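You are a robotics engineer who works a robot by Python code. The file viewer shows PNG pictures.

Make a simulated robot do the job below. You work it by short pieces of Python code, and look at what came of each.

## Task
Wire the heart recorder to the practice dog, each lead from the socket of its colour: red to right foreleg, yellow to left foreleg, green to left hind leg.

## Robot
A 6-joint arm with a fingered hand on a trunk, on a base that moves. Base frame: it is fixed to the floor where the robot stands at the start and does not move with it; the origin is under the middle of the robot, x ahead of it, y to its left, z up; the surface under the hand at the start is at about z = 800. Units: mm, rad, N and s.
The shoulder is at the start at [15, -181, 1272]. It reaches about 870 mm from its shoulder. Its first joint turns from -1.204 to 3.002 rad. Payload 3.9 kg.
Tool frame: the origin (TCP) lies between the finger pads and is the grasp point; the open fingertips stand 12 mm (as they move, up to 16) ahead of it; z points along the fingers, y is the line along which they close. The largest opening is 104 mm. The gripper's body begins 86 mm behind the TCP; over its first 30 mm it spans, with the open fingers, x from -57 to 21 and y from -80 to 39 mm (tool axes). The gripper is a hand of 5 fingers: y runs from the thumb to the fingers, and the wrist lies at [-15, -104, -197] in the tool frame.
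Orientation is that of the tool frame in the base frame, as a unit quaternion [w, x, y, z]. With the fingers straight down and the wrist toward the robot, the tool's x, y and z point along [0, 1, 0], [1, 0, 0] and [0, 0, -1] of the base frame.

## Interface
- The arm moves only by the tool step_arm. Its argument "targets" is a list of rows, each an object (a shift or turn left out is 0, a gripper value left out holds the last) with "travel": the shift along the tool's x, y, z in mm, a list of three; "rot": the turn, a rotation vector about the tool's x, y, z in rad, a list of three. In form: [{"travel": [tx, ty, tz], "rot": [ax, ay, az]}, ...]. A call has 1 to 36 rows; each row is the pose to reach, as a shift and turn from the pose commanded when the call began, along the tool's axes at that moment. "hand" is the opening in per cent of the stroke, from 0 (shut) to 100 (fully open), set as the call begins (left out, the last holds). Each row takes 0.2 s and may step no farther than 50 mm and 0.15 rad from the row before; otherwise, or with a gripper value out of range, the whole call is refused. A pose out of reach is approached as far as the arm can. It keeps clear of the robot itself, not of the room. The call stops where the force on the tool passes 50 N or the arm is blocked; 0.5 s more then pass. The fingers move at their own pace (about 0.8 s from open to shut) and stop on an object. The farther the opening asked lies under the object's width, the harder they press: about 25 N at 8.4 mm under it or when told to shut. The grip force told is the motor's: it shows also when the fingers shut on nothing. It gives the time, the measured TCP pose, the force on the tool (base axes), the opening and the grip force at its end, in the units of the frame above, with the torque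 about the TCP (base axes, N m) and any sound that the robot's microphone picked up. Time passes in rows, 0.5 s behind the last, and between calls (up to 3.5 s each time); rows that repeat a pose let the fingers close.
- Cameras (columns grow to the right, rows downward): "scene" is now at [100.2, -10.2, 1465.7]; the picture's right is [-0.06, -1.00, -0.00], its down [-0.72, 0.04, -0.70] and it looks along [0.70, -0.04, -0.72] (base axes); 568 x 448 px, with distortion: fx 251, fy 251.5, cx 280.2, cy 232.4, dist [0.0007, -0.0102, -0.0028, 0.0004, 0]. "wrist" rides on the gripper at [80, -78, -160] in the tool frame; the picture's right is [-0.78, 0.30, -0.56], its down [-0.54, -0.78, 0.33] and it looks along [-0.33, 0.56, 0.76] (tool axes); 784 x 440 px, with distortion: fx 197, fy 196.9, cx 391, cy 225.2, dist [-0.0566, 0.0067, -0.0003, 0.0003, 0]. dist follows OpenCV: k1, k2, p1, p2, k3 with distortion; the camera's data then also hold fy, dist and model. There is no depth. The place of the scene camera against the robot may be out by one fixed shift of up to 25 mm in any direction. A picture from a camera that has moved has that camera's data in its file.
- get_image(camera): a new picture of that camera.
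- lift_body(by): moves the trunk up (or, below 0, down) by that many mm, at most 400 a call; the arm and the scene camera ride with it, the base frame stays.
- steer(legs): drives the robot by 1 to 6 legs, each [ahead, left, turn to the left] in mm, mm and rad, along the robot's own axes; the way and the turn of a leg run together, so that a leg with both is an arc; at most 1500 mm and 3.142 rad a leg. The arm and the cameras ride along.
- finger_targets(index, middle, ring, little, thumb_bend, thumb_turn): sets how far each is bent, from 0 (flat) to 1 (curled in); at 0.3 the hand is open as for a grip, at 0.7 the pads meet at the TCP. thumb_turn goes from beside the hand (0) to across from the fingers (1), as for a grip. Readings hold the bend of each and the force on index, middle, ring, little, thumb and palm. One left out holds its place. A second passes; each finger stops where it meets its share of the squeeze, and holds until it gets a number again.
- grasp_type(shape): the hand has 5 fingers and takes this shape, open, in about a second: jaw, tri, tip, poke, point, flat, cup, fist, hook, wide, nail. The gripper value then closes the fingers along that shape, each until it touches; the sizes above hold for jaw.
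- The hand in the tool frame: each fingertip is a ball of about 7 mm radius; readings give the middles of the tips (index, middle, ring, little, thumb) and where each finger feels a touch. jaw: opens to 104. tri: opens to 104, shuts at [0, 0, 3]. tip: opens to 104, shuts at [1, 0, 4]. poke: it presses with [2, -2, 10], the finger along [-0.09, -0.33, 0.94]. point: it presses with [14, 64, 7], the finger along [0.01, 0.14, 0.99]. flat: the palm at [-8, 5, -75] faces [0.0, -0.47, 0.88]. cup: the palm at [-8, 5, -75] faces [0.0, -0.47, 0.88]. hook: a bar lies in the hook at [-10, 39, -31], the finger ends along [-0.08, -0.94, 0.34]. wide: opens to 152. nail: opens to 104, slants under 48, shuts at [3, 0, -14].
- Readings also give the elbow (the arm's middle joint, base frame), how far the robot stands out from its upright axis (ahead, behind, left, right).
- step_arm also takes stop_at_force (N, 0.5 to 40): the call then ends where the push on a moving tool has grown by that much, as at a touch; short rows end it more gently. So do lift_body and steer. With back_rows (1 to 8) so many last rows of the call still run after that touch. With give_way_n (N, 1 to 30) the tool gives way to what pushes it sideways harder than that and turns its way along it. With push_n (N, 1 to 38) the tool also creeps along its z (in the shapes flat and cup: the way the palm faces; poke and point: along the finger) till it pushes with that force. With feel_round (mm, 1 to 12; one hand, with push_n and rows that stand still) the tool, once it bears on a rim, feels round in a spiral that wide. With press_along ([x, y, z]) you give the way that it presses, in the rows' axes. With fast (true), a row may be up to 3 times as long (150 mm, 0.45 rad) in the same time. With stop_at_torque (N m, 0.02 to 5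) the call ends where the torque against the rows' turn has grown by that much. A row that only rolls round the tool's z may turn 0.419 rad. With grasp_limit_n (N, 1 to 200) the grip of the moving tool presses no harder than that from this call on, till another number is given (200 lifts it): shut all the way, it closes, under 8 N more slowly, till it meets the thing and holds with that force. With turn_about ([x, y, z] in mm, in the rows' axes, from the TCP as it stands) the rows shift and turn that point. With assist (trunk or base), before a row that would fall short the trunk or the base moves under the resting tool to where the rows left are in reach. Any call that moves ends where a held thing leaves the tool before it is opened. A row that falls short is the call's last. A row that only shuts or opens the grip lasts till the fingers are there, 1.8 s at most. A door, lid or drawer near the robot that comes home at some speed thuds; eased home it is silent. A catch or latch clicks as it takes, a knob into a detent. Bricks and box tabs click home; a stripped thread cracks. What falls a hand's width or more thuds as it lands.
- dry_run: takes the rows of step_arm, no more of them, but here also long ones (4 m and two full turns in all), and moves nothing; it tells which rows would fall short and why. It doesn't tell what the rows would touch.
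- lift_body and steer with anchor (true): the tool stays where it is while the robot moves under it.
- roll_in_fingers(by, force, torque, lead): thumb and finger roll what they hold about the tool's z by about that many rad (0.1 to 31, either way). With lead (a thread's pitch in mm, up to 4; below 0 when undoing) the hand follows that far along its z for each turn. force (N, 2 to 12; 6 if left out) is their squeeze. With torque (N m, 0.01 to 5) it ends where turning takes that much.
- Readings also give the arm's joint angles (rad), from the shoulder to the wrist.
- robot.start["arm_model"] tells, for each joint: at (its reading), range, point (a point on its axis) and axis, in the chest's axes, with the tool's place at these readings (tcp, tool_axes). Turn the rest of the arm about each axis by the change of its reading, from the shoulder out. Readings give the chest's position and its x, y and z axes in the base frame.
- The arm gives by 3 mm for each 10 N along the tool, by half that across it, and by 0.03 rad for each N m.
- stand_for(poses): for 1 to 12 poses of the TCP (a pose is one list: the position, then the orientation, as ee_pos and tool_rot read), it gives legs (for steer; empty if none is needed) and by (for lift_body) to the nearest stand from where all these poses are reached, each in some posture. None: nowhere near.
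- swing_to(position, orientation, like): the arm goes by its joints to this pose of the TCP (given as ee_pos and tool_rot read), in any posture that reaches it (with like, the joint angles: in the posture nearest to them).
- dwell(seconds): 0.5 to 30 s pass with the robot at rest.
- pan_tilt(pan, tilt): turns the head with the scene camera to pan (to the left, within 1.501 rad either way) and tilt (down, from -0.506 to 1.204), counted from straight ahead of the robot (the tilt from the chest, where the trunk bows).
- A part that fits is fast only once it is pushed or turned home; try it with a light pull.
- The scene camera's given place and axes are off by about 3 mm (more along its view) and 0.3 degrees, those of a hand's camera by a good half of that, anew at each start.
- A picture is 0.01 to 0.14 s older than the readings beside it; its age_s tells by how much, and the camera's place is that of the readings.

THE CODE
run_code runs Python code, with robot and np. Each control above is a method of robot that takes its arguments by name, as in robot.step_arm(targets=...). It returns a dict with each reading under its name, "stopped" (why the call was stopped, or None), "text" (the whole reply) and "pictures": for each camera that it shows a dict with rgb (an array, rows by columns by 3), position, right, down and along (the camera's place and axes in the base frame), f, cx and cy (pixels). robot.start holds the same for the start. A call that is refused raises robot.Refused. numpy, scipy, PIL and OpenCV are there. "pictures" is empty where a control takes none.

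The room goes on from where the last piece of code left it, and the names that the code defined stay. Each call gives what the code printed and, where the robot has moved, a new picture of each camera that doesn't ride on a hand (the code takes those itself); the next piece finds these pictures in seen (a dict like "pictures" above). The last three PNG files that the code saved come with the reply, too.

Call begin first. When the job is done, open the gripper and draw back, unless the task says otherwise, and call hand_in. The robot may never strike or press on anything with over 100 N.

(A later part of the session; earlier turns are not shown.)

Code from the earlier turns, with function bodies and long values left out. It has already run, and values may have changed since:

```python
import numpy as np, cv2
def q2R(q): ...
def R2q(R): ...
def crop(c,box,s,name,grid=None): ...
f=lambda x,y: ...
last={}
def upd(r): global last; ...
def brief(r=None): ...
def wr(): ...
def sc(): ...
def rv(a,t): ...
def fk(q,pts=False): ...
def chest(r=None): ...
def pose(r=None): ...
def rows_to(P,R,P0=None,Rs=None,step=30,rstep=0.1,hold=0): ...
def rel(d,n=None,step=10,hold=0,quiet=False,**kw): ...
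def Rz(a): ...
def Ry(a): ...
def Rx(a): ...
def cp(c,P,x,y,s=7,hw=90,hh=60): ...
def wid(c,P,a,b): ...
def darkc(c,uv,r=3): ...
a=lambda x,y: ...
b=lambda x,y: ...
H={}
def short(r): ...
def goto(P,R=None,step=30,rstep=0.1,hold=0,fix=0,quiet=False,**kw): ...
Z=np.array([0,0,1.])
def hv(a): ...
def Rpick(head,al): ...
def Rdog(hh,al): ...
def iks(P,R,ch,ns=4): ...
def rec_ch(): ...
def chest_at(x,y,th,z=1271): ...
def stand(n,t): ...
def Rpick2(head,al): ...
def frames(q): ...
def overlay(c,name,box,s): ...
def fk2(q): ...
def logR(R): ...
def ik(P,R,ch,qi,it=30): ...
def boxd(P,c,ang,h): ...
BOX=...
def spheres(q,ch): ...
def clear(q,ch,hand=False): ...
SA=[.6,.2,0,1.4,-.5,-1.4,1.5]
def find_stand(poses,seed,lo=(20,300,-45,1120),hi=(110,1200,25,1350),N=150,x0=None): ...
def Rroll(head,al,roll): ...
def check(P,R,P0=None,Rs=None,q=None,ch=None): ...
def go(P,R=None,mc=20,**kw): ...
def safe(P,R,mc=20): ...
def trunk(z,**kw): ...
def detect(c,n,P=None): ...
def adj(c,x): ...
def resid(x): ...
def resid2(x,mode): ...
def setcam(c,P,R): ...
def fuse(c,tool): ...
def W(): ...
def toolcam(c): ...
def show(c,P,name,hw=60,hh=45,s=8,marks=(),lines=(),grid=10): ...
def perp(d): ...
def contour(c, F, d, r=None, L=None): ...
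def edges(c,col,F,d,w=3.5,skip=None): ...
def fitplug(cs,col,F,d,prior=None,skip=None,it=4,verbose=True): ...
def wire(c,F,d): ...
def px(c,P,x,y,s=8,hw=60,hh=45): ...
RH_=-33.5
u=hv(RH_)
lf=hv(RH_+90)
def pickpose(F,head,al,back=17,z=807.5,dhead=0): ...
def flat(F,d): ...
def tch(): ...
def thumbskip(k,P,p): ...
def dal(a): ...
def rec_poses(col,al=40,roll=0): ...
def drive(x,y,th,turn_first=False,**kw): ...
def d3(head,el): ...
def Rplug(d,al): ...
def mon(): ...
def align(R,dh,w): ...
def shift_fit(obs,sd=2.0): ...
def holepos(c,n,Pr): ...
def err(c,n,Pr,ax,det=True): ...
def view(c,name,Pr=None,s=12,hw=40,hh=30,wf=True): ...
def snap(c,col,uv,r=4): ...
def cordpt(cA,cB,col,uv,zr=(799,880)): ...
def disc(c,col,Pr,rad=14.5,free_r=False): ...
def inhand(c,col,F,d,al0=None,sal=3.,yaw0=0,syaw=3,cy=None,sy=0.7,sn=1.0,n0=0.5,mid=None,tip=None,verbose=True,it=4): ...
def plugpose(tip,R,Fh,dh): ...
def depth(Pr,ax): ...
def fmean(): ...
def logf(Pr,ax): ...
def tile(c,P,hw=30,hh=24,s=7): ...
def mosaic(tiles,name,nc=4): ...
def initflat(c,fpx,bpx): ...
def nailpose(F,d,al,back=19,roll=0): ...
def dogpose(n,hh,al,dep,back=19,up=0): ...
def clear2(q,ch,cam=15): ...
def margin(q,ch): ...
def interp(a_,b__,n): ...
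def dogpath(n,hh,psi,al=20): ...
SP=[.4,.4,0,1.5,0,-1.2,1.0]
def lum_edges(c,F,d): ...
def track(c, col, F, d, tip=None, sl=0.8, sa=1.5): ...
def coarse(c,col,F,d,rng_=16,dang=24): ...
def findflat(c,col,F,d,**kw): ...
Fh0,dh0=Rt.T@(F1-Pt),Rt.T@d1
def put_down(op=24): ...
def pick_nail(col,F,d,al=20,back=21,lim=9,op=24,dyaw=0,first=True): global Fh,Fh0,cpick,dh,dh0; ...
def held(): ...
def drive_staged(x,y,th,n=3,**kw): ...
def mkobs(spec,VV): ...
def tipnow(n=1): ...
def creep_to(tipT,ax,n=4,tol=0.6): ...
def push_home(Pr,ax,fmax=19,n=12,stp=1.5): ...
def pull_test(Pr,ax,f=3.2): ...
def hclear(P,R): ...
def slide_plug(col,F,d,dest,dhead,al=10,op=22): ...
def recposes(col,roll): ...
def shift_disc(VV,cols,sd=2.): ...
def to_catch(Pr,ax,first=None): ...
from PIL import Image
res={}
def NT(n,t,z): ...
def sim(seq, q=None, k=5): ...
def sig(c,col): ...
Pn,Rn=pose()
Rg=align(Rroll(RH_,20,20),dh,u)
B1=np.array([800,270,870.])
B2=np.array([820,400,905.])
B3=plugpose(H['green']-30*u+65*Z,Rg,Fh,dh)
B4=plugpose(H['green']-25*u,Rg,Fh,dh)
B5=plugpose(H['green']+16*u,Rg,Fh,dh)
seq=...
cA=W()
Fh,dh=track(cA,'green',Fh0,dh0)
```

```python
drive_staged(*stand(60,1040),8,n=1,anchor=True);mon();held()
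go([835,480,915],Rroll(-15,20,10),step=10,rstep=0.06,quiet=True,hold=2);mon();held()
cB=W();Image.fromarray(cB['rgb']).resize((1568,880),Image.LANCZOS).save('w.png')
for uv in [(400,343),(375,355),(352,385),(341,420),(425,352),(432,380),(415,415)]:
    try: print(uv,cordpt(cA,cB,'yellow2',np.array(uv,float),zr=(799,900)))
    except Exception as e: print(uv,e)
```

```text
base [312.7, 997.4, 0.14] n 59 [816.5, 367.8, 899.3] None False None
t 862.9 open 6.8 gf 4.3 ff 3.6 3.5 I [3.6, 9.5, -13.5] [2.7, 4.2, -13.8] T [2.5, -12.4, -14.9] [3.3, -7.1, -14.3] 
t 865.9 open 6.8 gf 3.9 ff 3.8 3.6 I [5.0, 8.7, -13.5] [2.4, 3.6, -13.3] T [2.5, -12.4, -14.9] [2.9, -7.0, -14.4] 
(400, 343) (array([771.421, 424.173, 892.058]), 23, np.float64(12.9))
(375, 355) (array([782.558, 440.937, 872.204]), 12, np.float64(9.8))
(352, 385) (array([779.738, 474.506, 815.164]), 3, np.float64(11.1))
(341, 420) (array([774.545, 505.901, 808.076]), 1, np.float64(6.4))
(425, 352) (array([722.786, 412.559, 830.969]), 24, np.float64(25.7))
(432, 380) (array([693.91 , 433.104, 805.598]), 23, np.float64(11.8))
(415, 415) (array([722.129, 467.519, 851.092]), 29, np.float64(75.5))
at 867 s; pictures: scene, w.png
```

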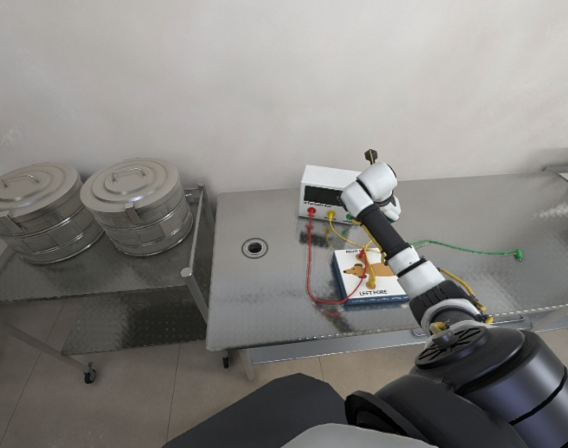

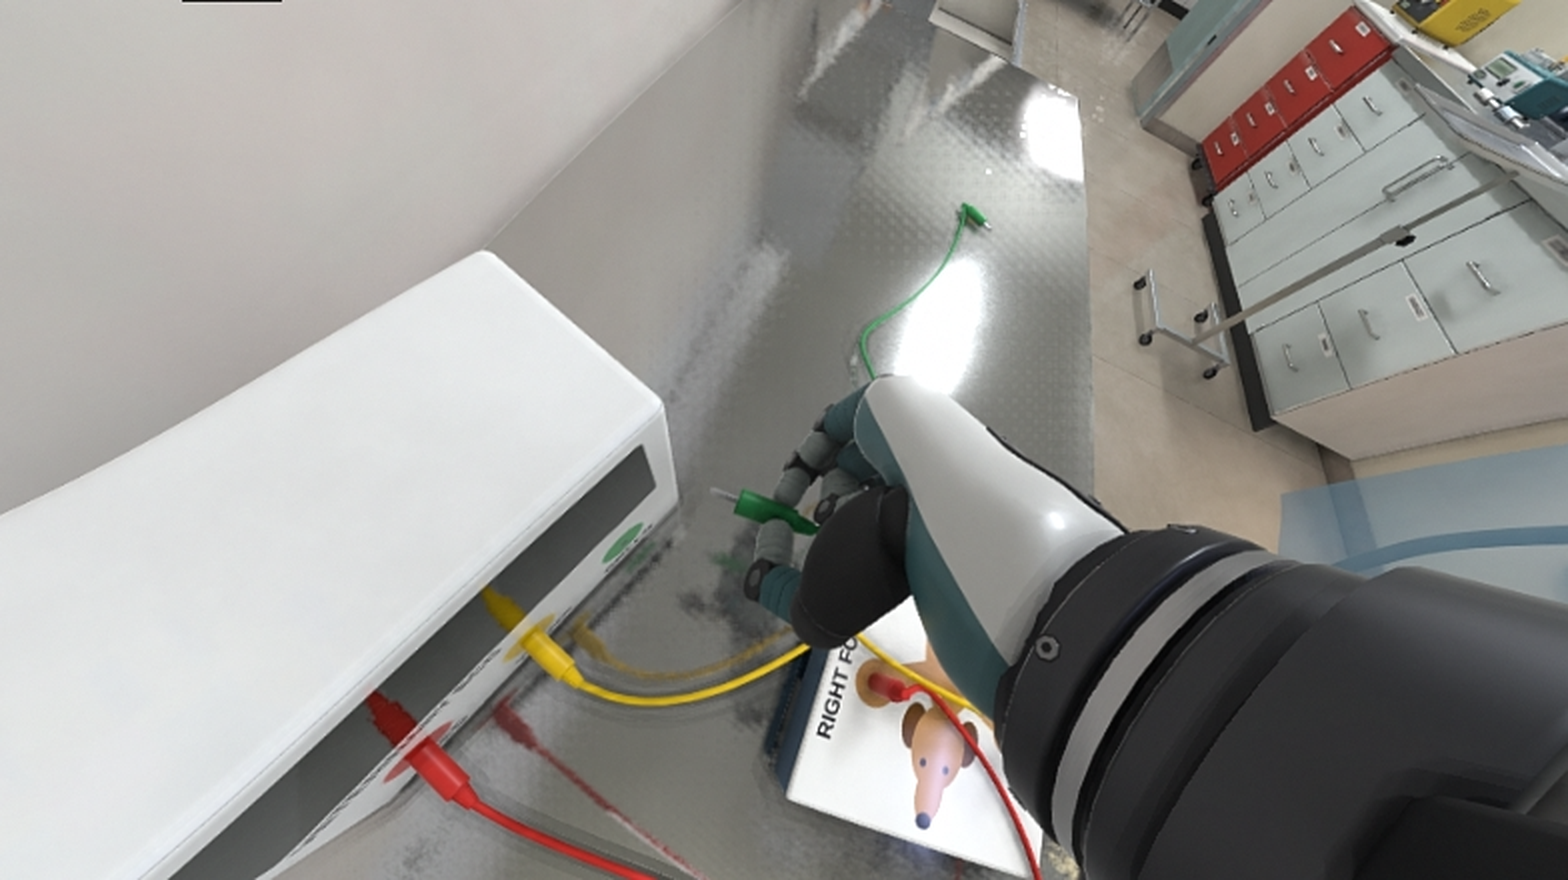

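```python
Fh,dh=track(cB,'green',Fh0,dh0)
Rg=align(Rroll(RH_,20,20),dh,u);VV=[]
for g,up in ((45,55),(32,28),(20,0)):
    go(plugpose(H['green']-g*u+up*Z,Rg,Fh,dh),Rg,step=8,rstep=0.06,quiet=True,hold=3,stop_at_force=3);mon();held();VV.append(W())
c=VV[-1];Fh,dh=track(c,'green',Fh0,dh0)
sh=shift_disc(VV,['green']);Hs=H['green']+sh
T_=[show(v,Hs,'v0.png',hw=30,hh=25,s=12,marks=[Hs]) for v in VV];tc=toolcam(c);T_.append(show(tc,Fh-6*dh,'v0.png',hw=30,hh=25,s=12,lines=wire(tc,Fh,dh)));mosaic(T_,'v0.png',2)
Image.fromarray(c['rgb']).resize((1568,880),Image.LANCZOS).save('w.png')
```

```text
track F [22.02  -2.411 -4.908] alpha 19.7 yaw 0.1 tip moved [-0.4 -0.1 -0. ] pts 12
t 870.9 open 6.9 gf 4.4 ff 3.9 3.9 I [3.2, 9.2, -14.5] [3.4, 5.1, -11.3] T [3.2, -13.2, -16.2] [2.8, -7.2, -12.6] 
t 873.7 open 6.9 gf 4.1 ff 3.7 3.9 I [3.2, 9.2, -14.5] [2.9, 4.5, -11.8] T [3.2, -13.2, -16.2] [3.4, -7.1, -12.8] 
t 875.6 open 6.9 gf 4.1 ff 3.8 3.8 I [3.2, 9.2, -14.5] [3.5, 4.6, -12.4] T [3.2, -13.2, -16.2] [3.5, -6.9, -14.3] 
track F [21.812 -3.231 -4.569] alpha 21.4 yaw -3.5 tip moved [-0.7 -1.8  0.7] pts 15
shift [ 0.579 -0.524 -0.004] res [-0.6  0.7  0.1  0.   0.3 -0.4]
at 876 s; pictures: scene, v0.png, w.png
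```

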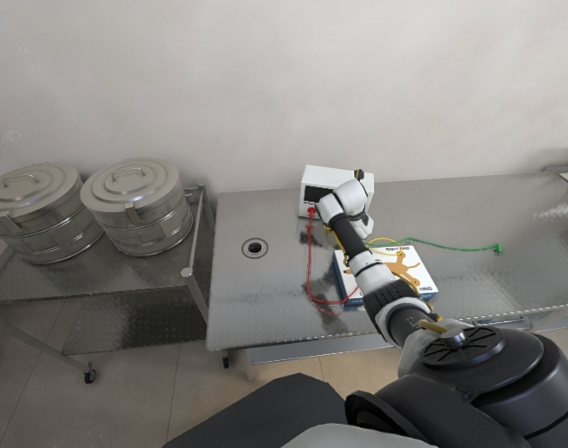

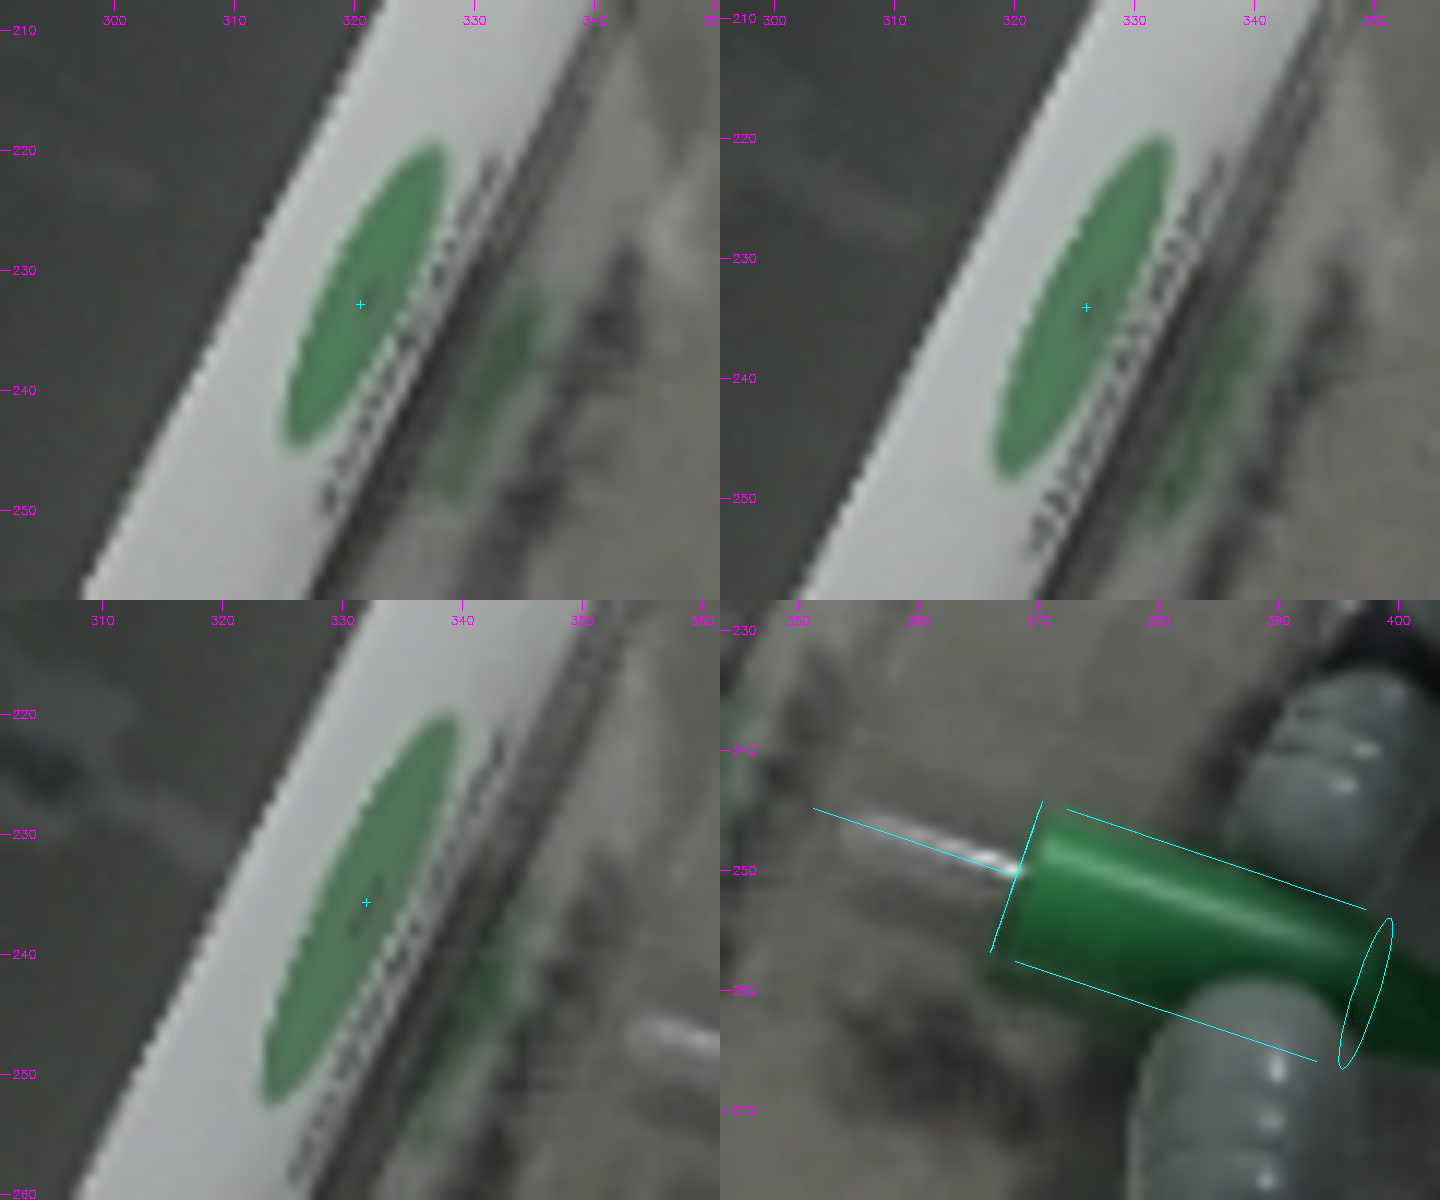

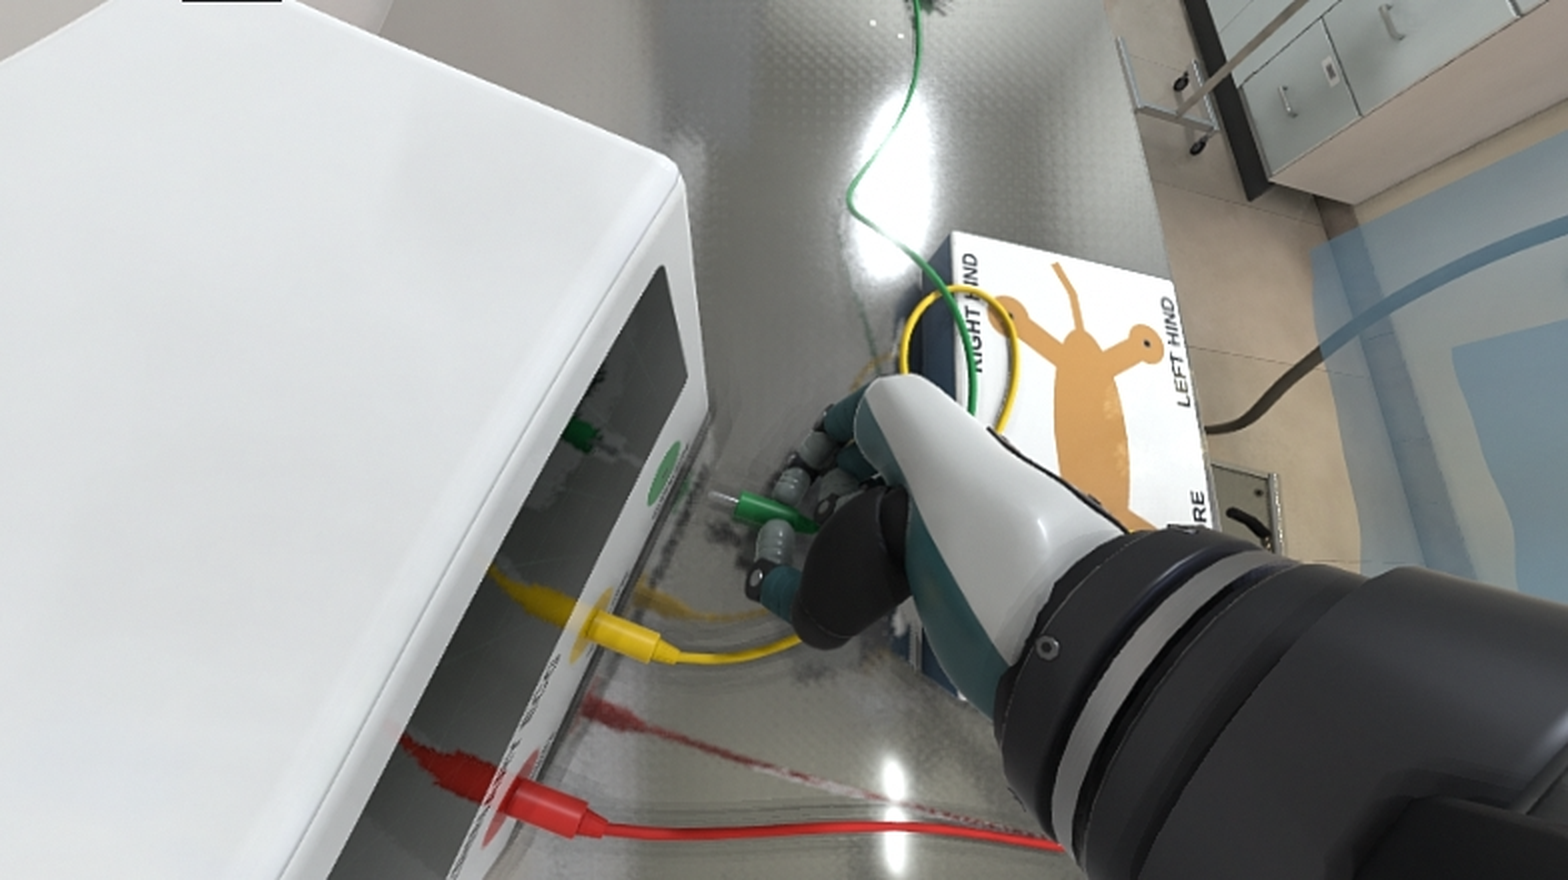

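```python
FF=[track(v,'green',Fh0,dh0) for v in VV+[W()]]
Fh=np.mean([f[0] for f in FF],0);dh=np.mean([f[1] for f in FF],0);dh/=np.linalg.norm(dh)
Rg=align(Rroll(RH_,20,20),dh,u)
go(plugpose(Hs-10*u,Rg,Fh,dh),Rg,step=4,rstep=0.03,quiet=True,hold=3,stop_at_force=3)
c=creep_to(Hs-4*u,u,n=5);mon();Pt,Rt=c['tool'];print(Rt@dh,u)
t1=show(c,Hs-8*u,'v0.png',hw=30,hh=25,s=12,marks=[Hs],lines=wire(c,Pt+Rt@Fh,Rt@dh))
rel(11*u,step=0.6,stop_at_force=2,quiet=True);logf(Hs,u);mon()
t,c=tipnow();print((t-Hs)@np.array([u,lf,Z]).T);Pt,Rt=c['tool']
t2=show(c,Hs-8*u,'v0.png',hw=30,hh=25,s=12,marks=[Hs],lines=wire(c,Pt+Rt@Fh,Rt@dh));mosaic([t1,t2],'v0.png',2)
```

```text
track F [21.635 -3.081 -4.686] alpha 21.1 yaw -2.6 tip moved [-0.9 -1.4  0.5] pts 16
track F [21.875 -3.05  -4.607] alpha 21.1 yaw -2.7 tip moved [-0.6 -1.4  0.6] pts 13
track F [21.812 -3.231 -4.569] alpha 21.4 yaw -3.5 tip moved [-0.7 -1.8  0.7] pts 15
track F [21.763 -3.231 -4.589] alpha 21.4 yaw -3.4 tip moved [-0.8 -1.8  0.7] pts 15
residual [-0.2  0.3 -0.3]
t 879.2 open 6.9 gf 4.3 ff 3.8 3.8 I [3.2, 9.2, -14.5] [3.3, 5.4, -12.1] T [3.2, -13.2, -16.2] [3.4, -7.0, -12.9] 
[ 0.833 -0.553 -0.004] [ 0.834 -0.552  0.   ]
t 882.8 stop: stopped in row 15: the force on the tool changed by as much as was asked; the commanded pose now lies on the row's line, as far along as the tool got pos [890.8, 508.9, 829.7] x [ 0.682 -0.656  0.322] z [ 0.465  0.05  -0.884] F [0.2, 0.9, -0.5] T [0.0, -0.03, -0.02] open 5.9 gf 5.4 ff [4.5, 0.1, 0.1, 0.1, 4.5, 0.1] q [0.569, 0.487, 0.0, 1.04, -0.007, -1.552, 2.271]
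    ['touch: [[3.4, 4.1, -11.9], -, -, -, [1.1, -6.5, -13.2]]', "joints allow a turn about the tool's z of: [0.698, -1.92]", "stopped in row 15: the force on the tool changed by as much as was asked; the commanded pose now lies on the row's line, as far along as the tool got"]
depth 3.9 Fax 0.3 Flat [ 0.5  0.7 -0.5] T [0.0, -0.03, -0.02] ff [4.5, 0.1, 0.1, 0.1, 4.5, 0.1] gf 5.4 open 5.9  stopped in row 15: the force on the tool
t 882.8 open 5.9 gf 5.4 ff 4.5 4.5 I [3.4, 9.7, -12.9] [3.4, 4.1, -11.9] T [1.6, -12.9, -14.7] [1.1, -6.5, -13.2] stopped in row 15: the force on the tool changed by as much as was asked; the commanded pose now lies on the row's line, as far along as the tool got
[ 3.89   0.321 -0.823]
at 883 s; pictures: scene, v0.png
```

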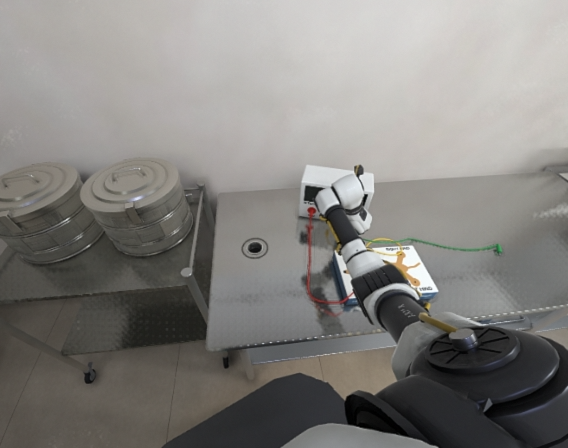

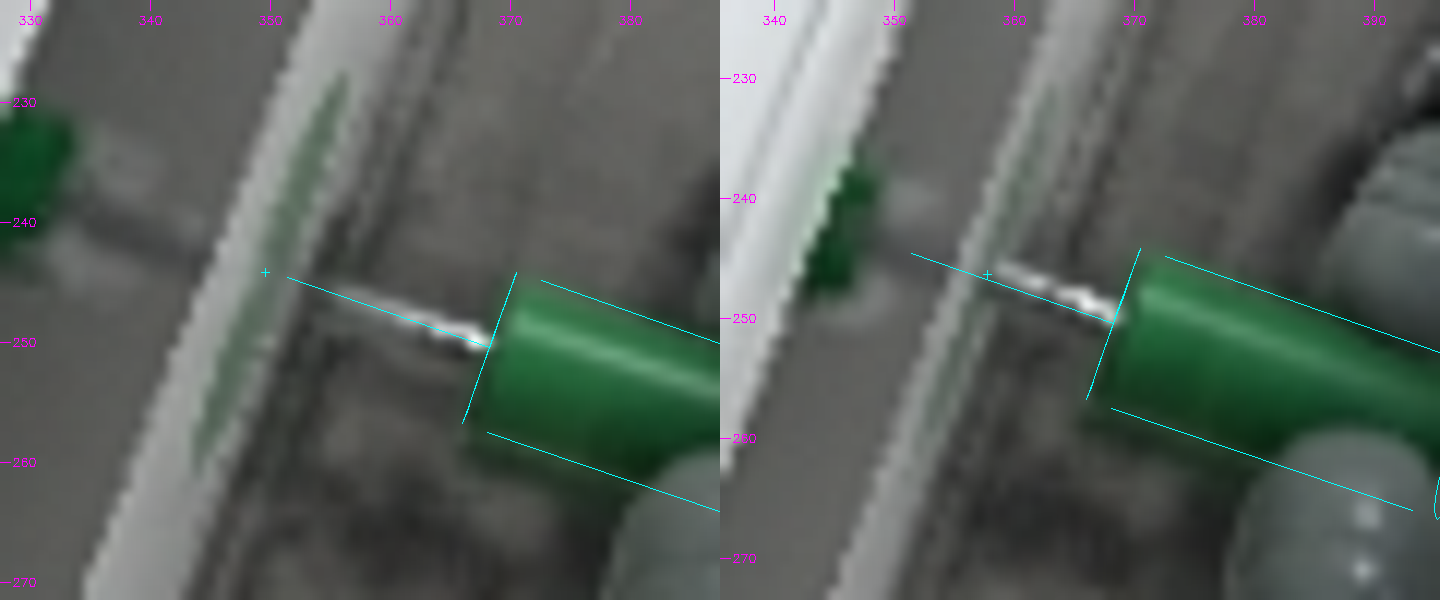

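```python
dp=to_catch(Hs,u);mon()
t,c=tipnow();print((t-Hs)@np.array([u,lf,Z]).T);Pt,Rt=c['tool']
show(c,Hs-10*u,'v0.png',hw=36,hh=25,s=12,marks=[Hs],lines=wire(c,Pt+Rt@Fh,Rt@dh));
```

```text
depth 3.7 Fax 2.5 Flat [-0.1 -0.2 -0.1] T [-0.01, -0.04, -0.01] ff [7.9, 0.0, 0.0, 0.0, 7.5, 0.1] gf 8.7 open 5.9  
depth 4.2 Fax 3.2 Flat [-0.1 -0.1  0.3] T [-0.05, -0.01, -0.06] ff [7.9, 0.0, 0.0, 0.1, 7.6, 0.0] gf 9.0 open 5.6  
depth 5.7 Fax 2.9 Flat [0.  0.  0.2] T [-0.04, -0.02, -0.02] ff [8.0, 0.1, 0.0, 0.0, 7.6, 0.1] gf 8.6 open 5.6  
depth 8.5 Fax 3.6 Flat [-0.  -0.   0.8] T [-0.03, -0.07, -0.03] ff [7.9, 0.1, 0.1, 0.0, 7.9, 0.0] gf 9.1 open 5.7  
depth 8.6 Fax 4.4 Flat [-0.2 -0.3  0.5] T [-0.05, -0.04, -0.01] ff [7.9, 0.0, 0.1, 0.0, 8.0, 0.0] gf 8.6 open 5.7  
depth 9.6 Fax 6.5 Flat [-0.1 -0.1  1. ] T [-0.05, -0.06, -0.04] ff [7.9, 0.0, 0.1, 0.0, 8.2, 0.1] gf 8.8 open 5.6  
t 890.1 open 5.6 gf 8.8 ff 7.9 8.2 I [3.8, 9.2, -12.9] [2.9, 3.4, -11.8] T [2.1, -12.7, -15.8] [4.2, -6.6, -12.1] 
[9.349 0.159 0.519]
at 890 s; pictures: scene, v0.png
```

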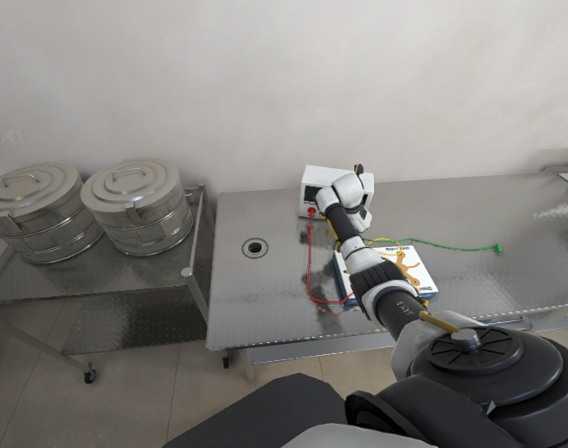

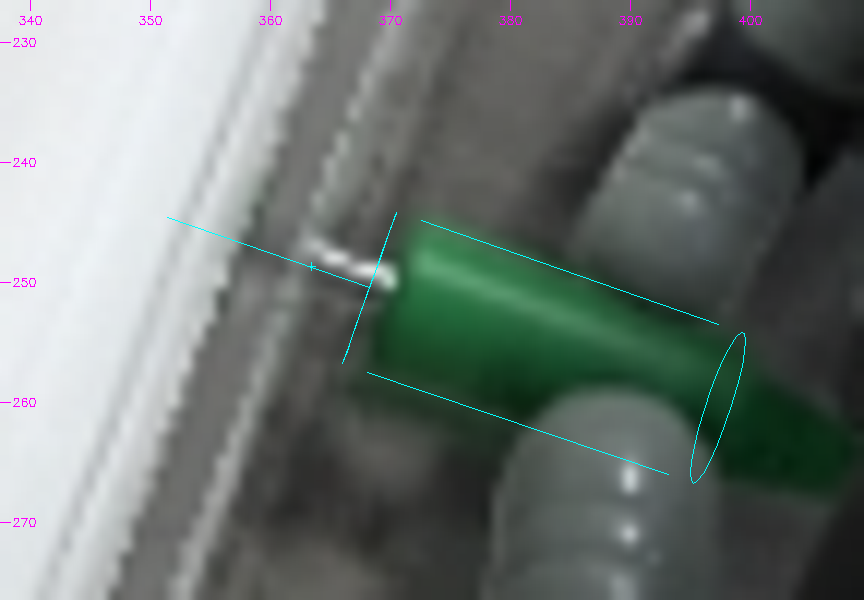

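```python
upd(robot.step_arm(targets=[{}]*5,hand=0,grasp_limit_n=20));mon();held()
ok=push_home(Hs,u)
c=W();show(c,Hs-10*u,'v0.png',hw=36,hh=25,s=12,marks=[Hs]);
```

```text
t 891.2 open 4.6 gf 19.9 ff 17.6 18.2 I [3.8, 9.2, -12.9] [3.0, 4.2, -9.8] T [3.3, -12.8, -14.3] [6.3, -6.7, -9.2] 
depth 10.1 Fax 8.2 Flat [0.1 0.1 1.2] T [-0.02, -0.08, 0.01] ff [18.8, 0.0, 0.0, 0.0, 17.8, 0.0] gf 19.7 open 4.6  
depth 9.7 Fax 9.9 Flat [0.3 0.5 2.6] T [-0.12, -0.1, 0.02] ff [18.7, 0.1, 0.0, 0.1, 19.1, 0.0] gf 20.3 open 4.6  
depth 9.9 Fax 12.0 Flat [0.3 0.4 2.2] T [-0.13, -0.11, 0.0] ff [19.0, 0.0, 0.0, 0.0, 18.8, 0.1] gf 19.9 open 4.6  
depth 11.3 Fax 13.9 Flat [0.1 0.2 2.7] T [-0.09, -0.13, 0.04] ff [19.2, 0.1, 0.0, 0.1, 19.0, 0.0] gf 20.2 open 5.0  
depth 11.9 Fax 14.9 Flat [0.5 0.8 2.7] T [-0.1, -0.15, 0.02] ff [19.2, 0.1, 0.0, 0.0, 20.1, 0.0] gf 19.9 open 5.0  
depth 16.6 Fax 11.6 Flat [0.2 0.4 1.3] T [-0.05, -0.12, 0.02] ff [18.9, 0.1, 0.0, 0.0, 19.9, 0.0] gf 20.1 open 5.1 snap 
snapped True [4.1, 8.0, -12.8] [3.2, -11.8, -15.0]
at 899 s; pictures: scene, v0.png
```

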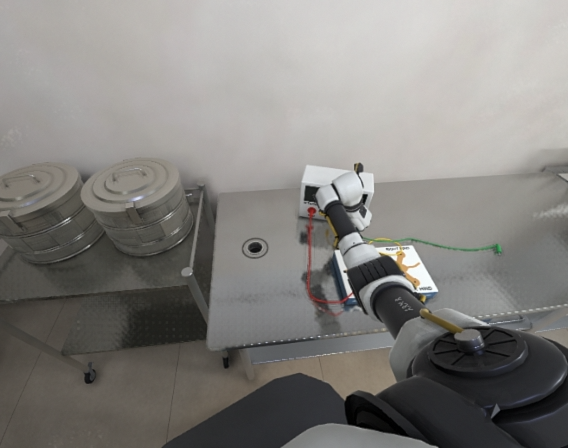

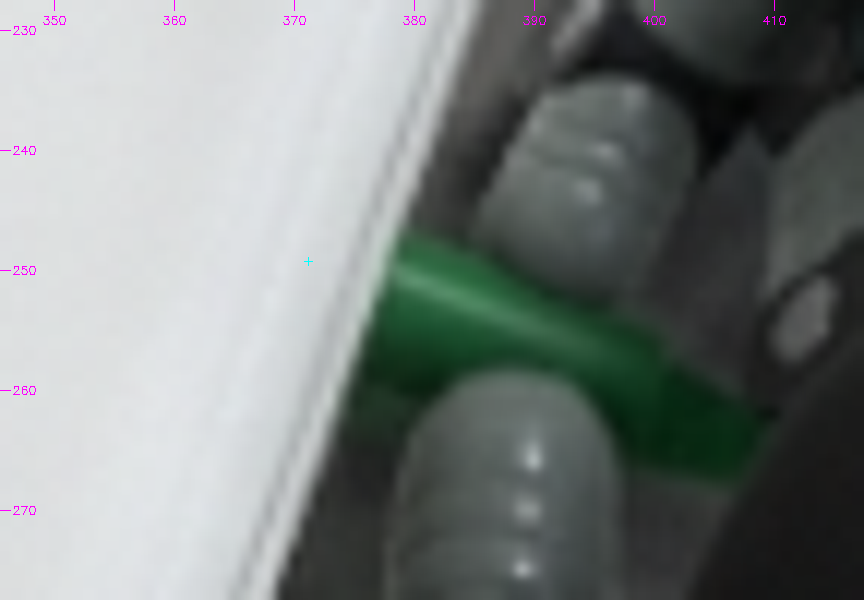

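```python
pull_test(Hs,u)
upd(robot.step_arm(targets=[{}]*6,hand=26));mon()
Pt,Rt=pose();rel(-25*Rt[:,2]-4*u,step=5,stop_at_force=4,quiet=True);rel(-25*u+45*Z,step=8,quiet=True,stop_at_force=4)
c=W();t1=show(c,Hs-15*u,'v0.png',hw=50,hh=35,s=10,marks=[Hs])
rel(-20*u+40*Z,step=10,quiet=True,stop_at_force=4)
BOX['pG']=(Hs-20*u,-33.5,np.array([20,7,7]));H['green']=Hs.copy()
c=W();Image.fromarray(c['rgb']).resize((1568,880),Image.LANCZOS).save('w.png');brief()
```

```text
depth 13.8 Fax -5.3 Flat [0.3 0.5 1.3] T [-0.05, 0.05, 0.12] ff [17.7, 0.0, 0.1, 0.1, 19.6, 0.1] gf 19.4 open 4.5  
t 908.1 open 27.6 gf 0.2 ff 0.0 0.1 I [2.1, 20.9, -13.8] None T [1.7, -20.9, -15.2] None 
t 914.5 stop: None pos [842.5, 530.3, 939.6] x [ 0.684 -0.655  0.321] z [ 0.466  0.052 -0.883] F [0.1, 0.2, -0.2] T [0.01, 0.0, -0.01] open 27.6 gf 0.1 ff [0.0, 0.0, 0.0, 0.1, 0.0, 0.0] q [0.438, 0.621, 0.0, 1.573, 0.154, -1.967, 2.334]
    ["joints allow a turn about the tool's z of: [0.0, -1.571]"]
at 915 s; pictures: scene, v0.png, w.png
```

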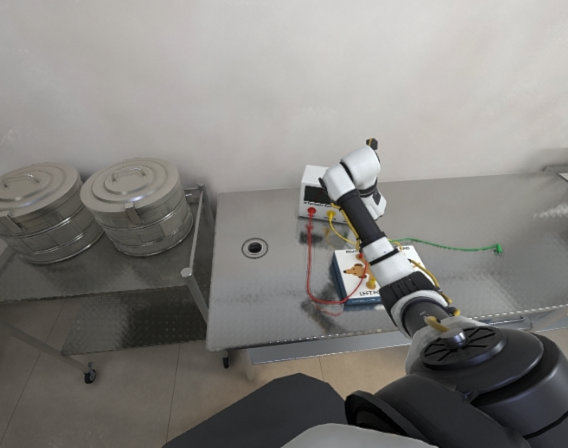

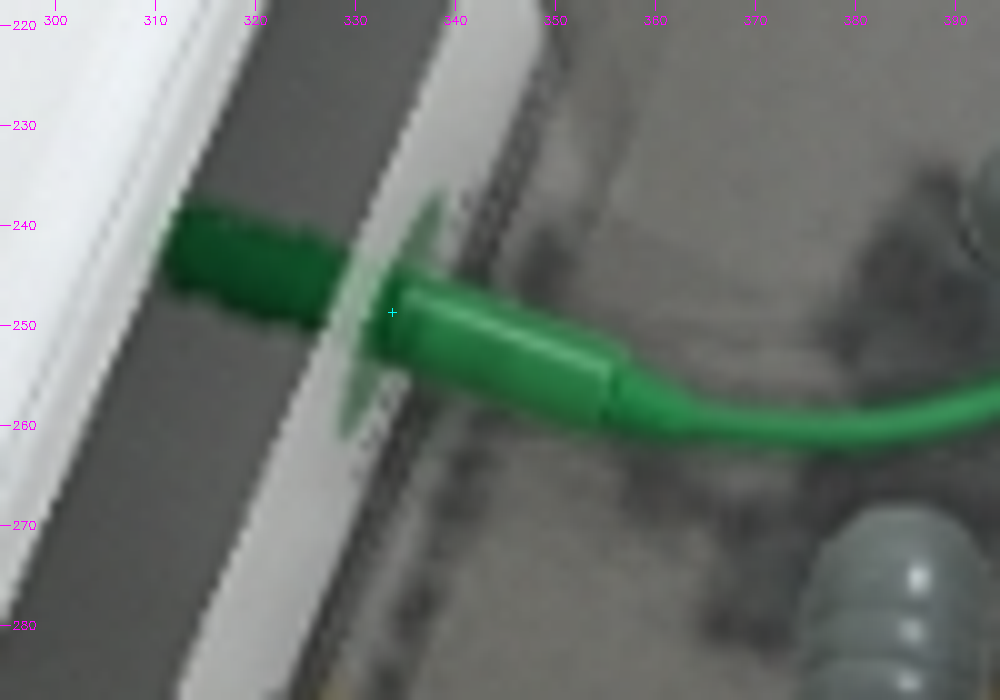

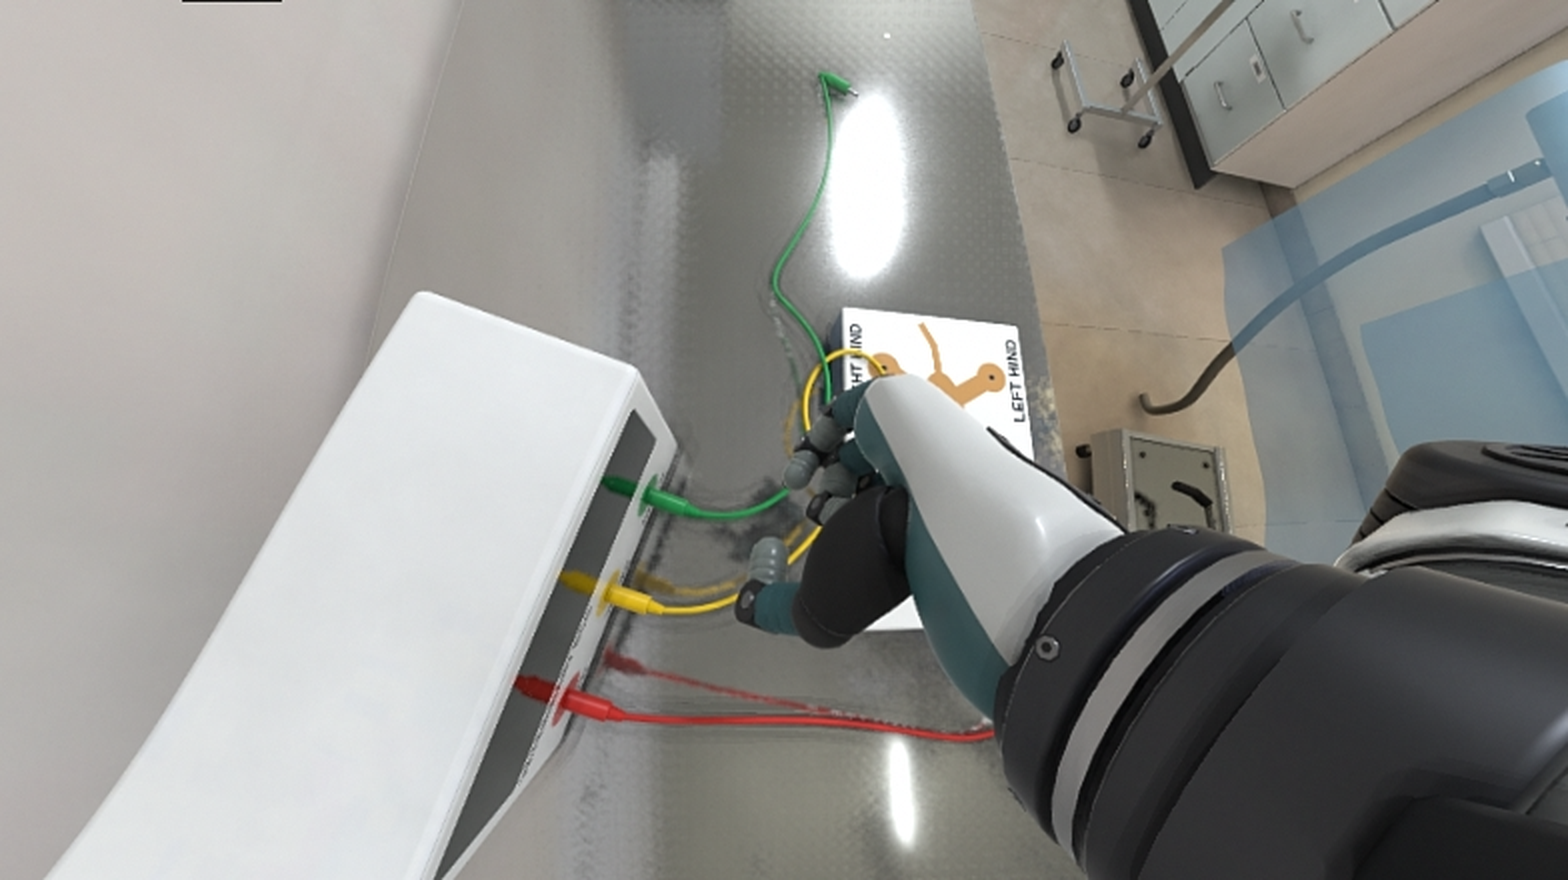

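```python
t1=crop(c,(390,20,450,70),14,'v0.png',10)
F,d=initflat(c,(424,44.5),(414.5,39));print(F,np.degrees(np.arctan2(d[1],d[0])))
ps=[(F+[0,0,70],Rpick(138,15)),nailpose(F,d,20,20)]
bG=find_stand(ps,SP,lo=(45,300,-25,1200),hi=(75,800,20,1320),N=150,x0=(55,560,-2,1280))
for hh in (135,150,165):
    print('h',hh,hclear(*dogpose('LH',hh,20,14,back=21)))
    res[hh]=find_stand(dogpath('LH',hh,80),SP,lo=(42,800,-28,1200),hi=(65,1130,10,1320),N=100,x0=(45,985,-26,1280))
```

```text
len 25.6
[615.948  81.607 806.   ] 135.04002937884647
margin 1.30 n,t,th,z [  53.  414.    6. 1216.] xy [152. 388.]
      [ 0.21  0.94  1.78  1.51 -1.39 -0.45] (140, 'table', 13)
      [ 0.29  0.74  1.46  1.4  -1.44 -0.63] (52, 'table', 13)
h 135 {'table': (54, 1), 'rec': (239, 0), 'dog': (11, 10), 'pRF': (106, 5), 'pR': (332, 5), 'pY': (279, 2), 'pLF': (44, 5), 'pG': (233, 1)}
margin 0.95 n,t,th,z [  48.  988.  -28. 1264.] xy [288. 946.]
      [ 0.48  0.43  1.49  0.9  -1.41 -0.18] (108, 'dog', 13)
      [ 0.41  0.41  1.61  0.82 -1.35 -0.3 ] (112, 'dog', 13)
      [ 0.33  0.39  1.72  0.74 -1.28 -0.45] (114, 'dog', 13)
      [ 0.26  0.37  1.81  0.67 -1.2  -0.61] (113, 'dog', 13)
      [ 0.18  0.35  1.87  0.61 -1.09 -0.79] (109, 'dog', 13)
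      [ 0.1   0.34  1.92  0.59 -0.97 -0.99] (104, 'dog', 13)
      [ 0.03  0.33  1.95  0.6  -0.84 -1.21] (97, 'dog', 13)
      [-0.03  0.34  1.96  0.67 -0.7  -1.47] (90, 'dog', 13)
      [-0.08  0.37  1.96  0.81 -0.58 -1.78] (79, 'table', 14)
      [-0.08  0.35  1.88  0.89 -0.53 -1.9 ] (57, 'dog', 13)
h 150 {'table': (54, 1), 'rec': (241, 0), 'dog': (11, 10), 'pRF': (117, 2), 'pR': (341, 2), 'pY': (285, 0), 'pLF': (52, 5), 'pG': (234, 0)}
margin 1.40 n,t,th,z [  46. 1048.  -28. 1283.] xy [ 301. 1006.]
      [ 0.6   0.49  1.19  0.99 -1.36 -0.37] (108, 'dog', 13)
      [ 0.49  0.5   1.35  0.98 -1.27 -0.51] (110, 'dog', 13)
      [ 0.4   0.52  1.48  0.99 -1.18 -0.67] (111, 'dog', 13)
      [ 0.31  0.54  1.57  1.01 -1.07 -0.85] (109, 'dog', 13)
      [ 0.23  0.56  1.64  1.05 -0.96 -1.07] (105, 'dog', 13)
      [ 0.15  0.59  1.69  1.14 -0.85 -1.33] (100, 'dog', 13)
      [ 0.1   0.62  1.7   1.28 -0.75 -1.64] (95, 'dog', 13)
      [ 0.06  0.66  1.69  1.48 -0.69 -2.01] (88, 'dog', 13)
      [ 0.05  0.69  1.63  1.71 -0.69 -2.43] (78, 'table', 14)
      [ 0.07  0.64  1.54  1.76 -0.72 -2.55] (56, 'dog', 13)
h 165 {'table': (54, 1), 'rec': (244, 0), 'dog': (11, 10), 'pRF': (122, 0), 'pR': (342, 0), 'pY': (286, 0), 'pLF': (65, 5), 'pG': (236, 0)}
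margin 1.30 n,t,th,z [  44.  986.  -28. 1264.] xy [284. 946.]
      [ 0.49  0.42  1.47  0.89 -1.41 -0.18] (108, 'dog', 13)
      [ 0.41  0.43  1.58  0.91 -1.32 -0.37] (109, 'dog', 13)
      [ 0.34  0.45  1.67  0.94 -1.22 -0.59] (108, 'dog', 13)
      [ 0.26  0.48  1.74  1.01 -1.12 -0.82] (106, 'dog', 13)
      [ 0.2   0.52  1.78  1.1  -1.02 -1.09] (101, 'dog', 13)
      [ 0.14  0.56  1.8   1.24 -0.93 -1.4 ] (96, 'dog', 13)
      [ 0.11  0.6   1.78  1.41 -0.88 -1.75] (91, 'dog', 13)
      [ 0.09  0.64  1.74  1.6  -0.88 -2.13] (85, 'dog', 13)
      [ 0.1   0.66  1.68  1.76 -0.94 -2.5 ] (69, 'table', 14)
      [ 0.11  0.61  1.59  1.77 -0.96 -2.59] (47, 'table', 14)
at 915 s; pictures: v0.png
```

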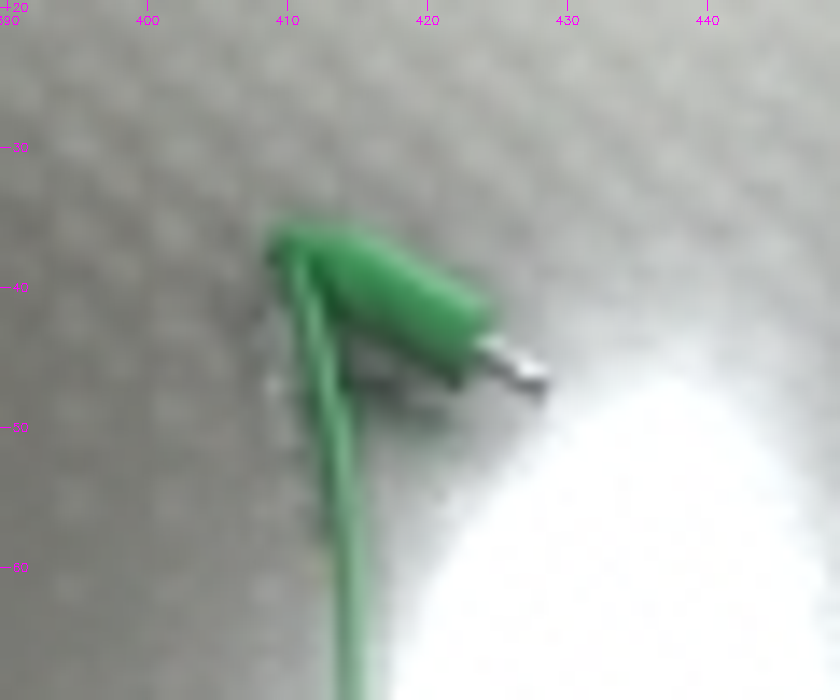

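```python
print(safe([820,490,945],Rroll(-10,20,5)))
go([820,490,945],Rroll(-10,20,5),quiet=True)
go([760,400,950],Rpick(30,15),quiet=True)
drive_staged(*stand(55,540),0,n=2)
print(pose()[0],last['chest position'])
go([650,20,920],Rpick(90,12),quiet=True)
go([640,45,870],Rpick(128,12),hold=2)
c=W();Image.fromarray(c['rgb']).resize((1568,880),Image.LANCZOS).save('w.png')
F,d=findflat(c,'green',F,d)
show(c,F-14*d,'v1.png',hw=60,hh=45,s=9,lines=wire(c,F,d)[:4]);
```

```text
(True, "every row is in reach\nfingertips at the last pose, as now bent (base frame): [[816.0, 468.0, 955.0], [800.0, 494.0, 985.0], [782.0, 500.0, 987.0], [769.0, 503.0, 990.0], [823.0, 509.0, 960.0]] | (120, 'rec', 13)")
Traceback (most recent call last):
  File "code130", line 4, in <module>
    go([760,400,950],Rpick(30,15),quiet=True)
    ~~^^^^^^^^^^^^^^^^^^^^^^^^^^^^^^^^^^^^^^^
  File "code16", line 23, in go
    if not ok: raise RuntimeError(t)
               ^^^^^^^^^^^^^^^^^^^^^
RuntimeError: model (105, 'pRF', 13) e=0.546 dq=0.22 q=[-0.31  1.3   0.    1.76  0.69 -1.03  1.64]
at 916 s; pictures: scene
```

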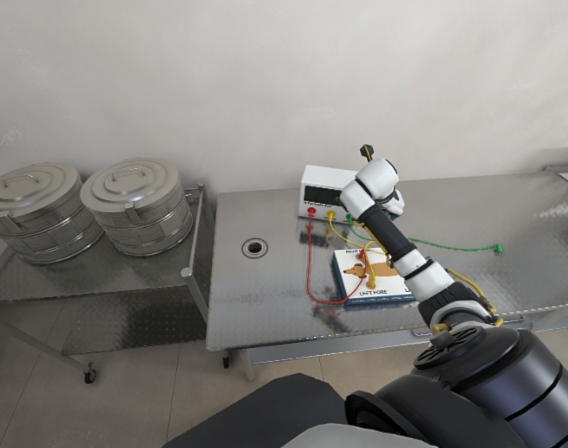

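```python
drive_staged(*stand(55,500),2,n=2)
print(pose()[0],last['chest position'])
for P_,R_ in (([720,60,940],Rpick(10,15)),([690,70,925],Rpick(55,15)),([660,60,900],Rpick(95,12))): go(P_,R_,quiet=True)
go([645,50,870],Rpick(128,12),hold=2)
c=W();Image.fromarray(c['rgb']).resize((1568,880),Image.LANCZOS).save('w.png')
F,d=findflat(c,'green',F,d)
show(c,F-14*d,'v1.png',hw=60,hh=45,s=9,lines=wire(c,F,d)[:4]);
```

```text
base [174.9, 476.7, 0.021] n 53 [619.5, -90.3, 944.2] None False None
[619.5 -90.3 944.2] [149.3, 467.9, 1256.4]
t 930.5 stop: None pos [644.2, 51.2, 870.0] x [-0.602  0.771  0.208] z [-0.128  0.164 -0.978] F [-0.1, -0.3, 0.3] T [-0.01, -0.01, -0.02] open 27.6 gf 0.0 ff [0.1, 0.1, 0.0, 0.0, 0.1, 0.0] q [0.339, 0.833, 0.0, 1.414, 1.37, -1.412, -0.674]
    ['mean force: [-0.06, -0.01, -0.25]', "joints allow a turn about the tool's z of: [2.443, -0.698]"]
fit F [618.006  82.704 805.99 ] d [-0.731  0.683  0.001] head 136.9 elev 0.0 n [20] rms 0.06 bias -0.21
at 931 s; pictures: scene, w.png, v1.png
```

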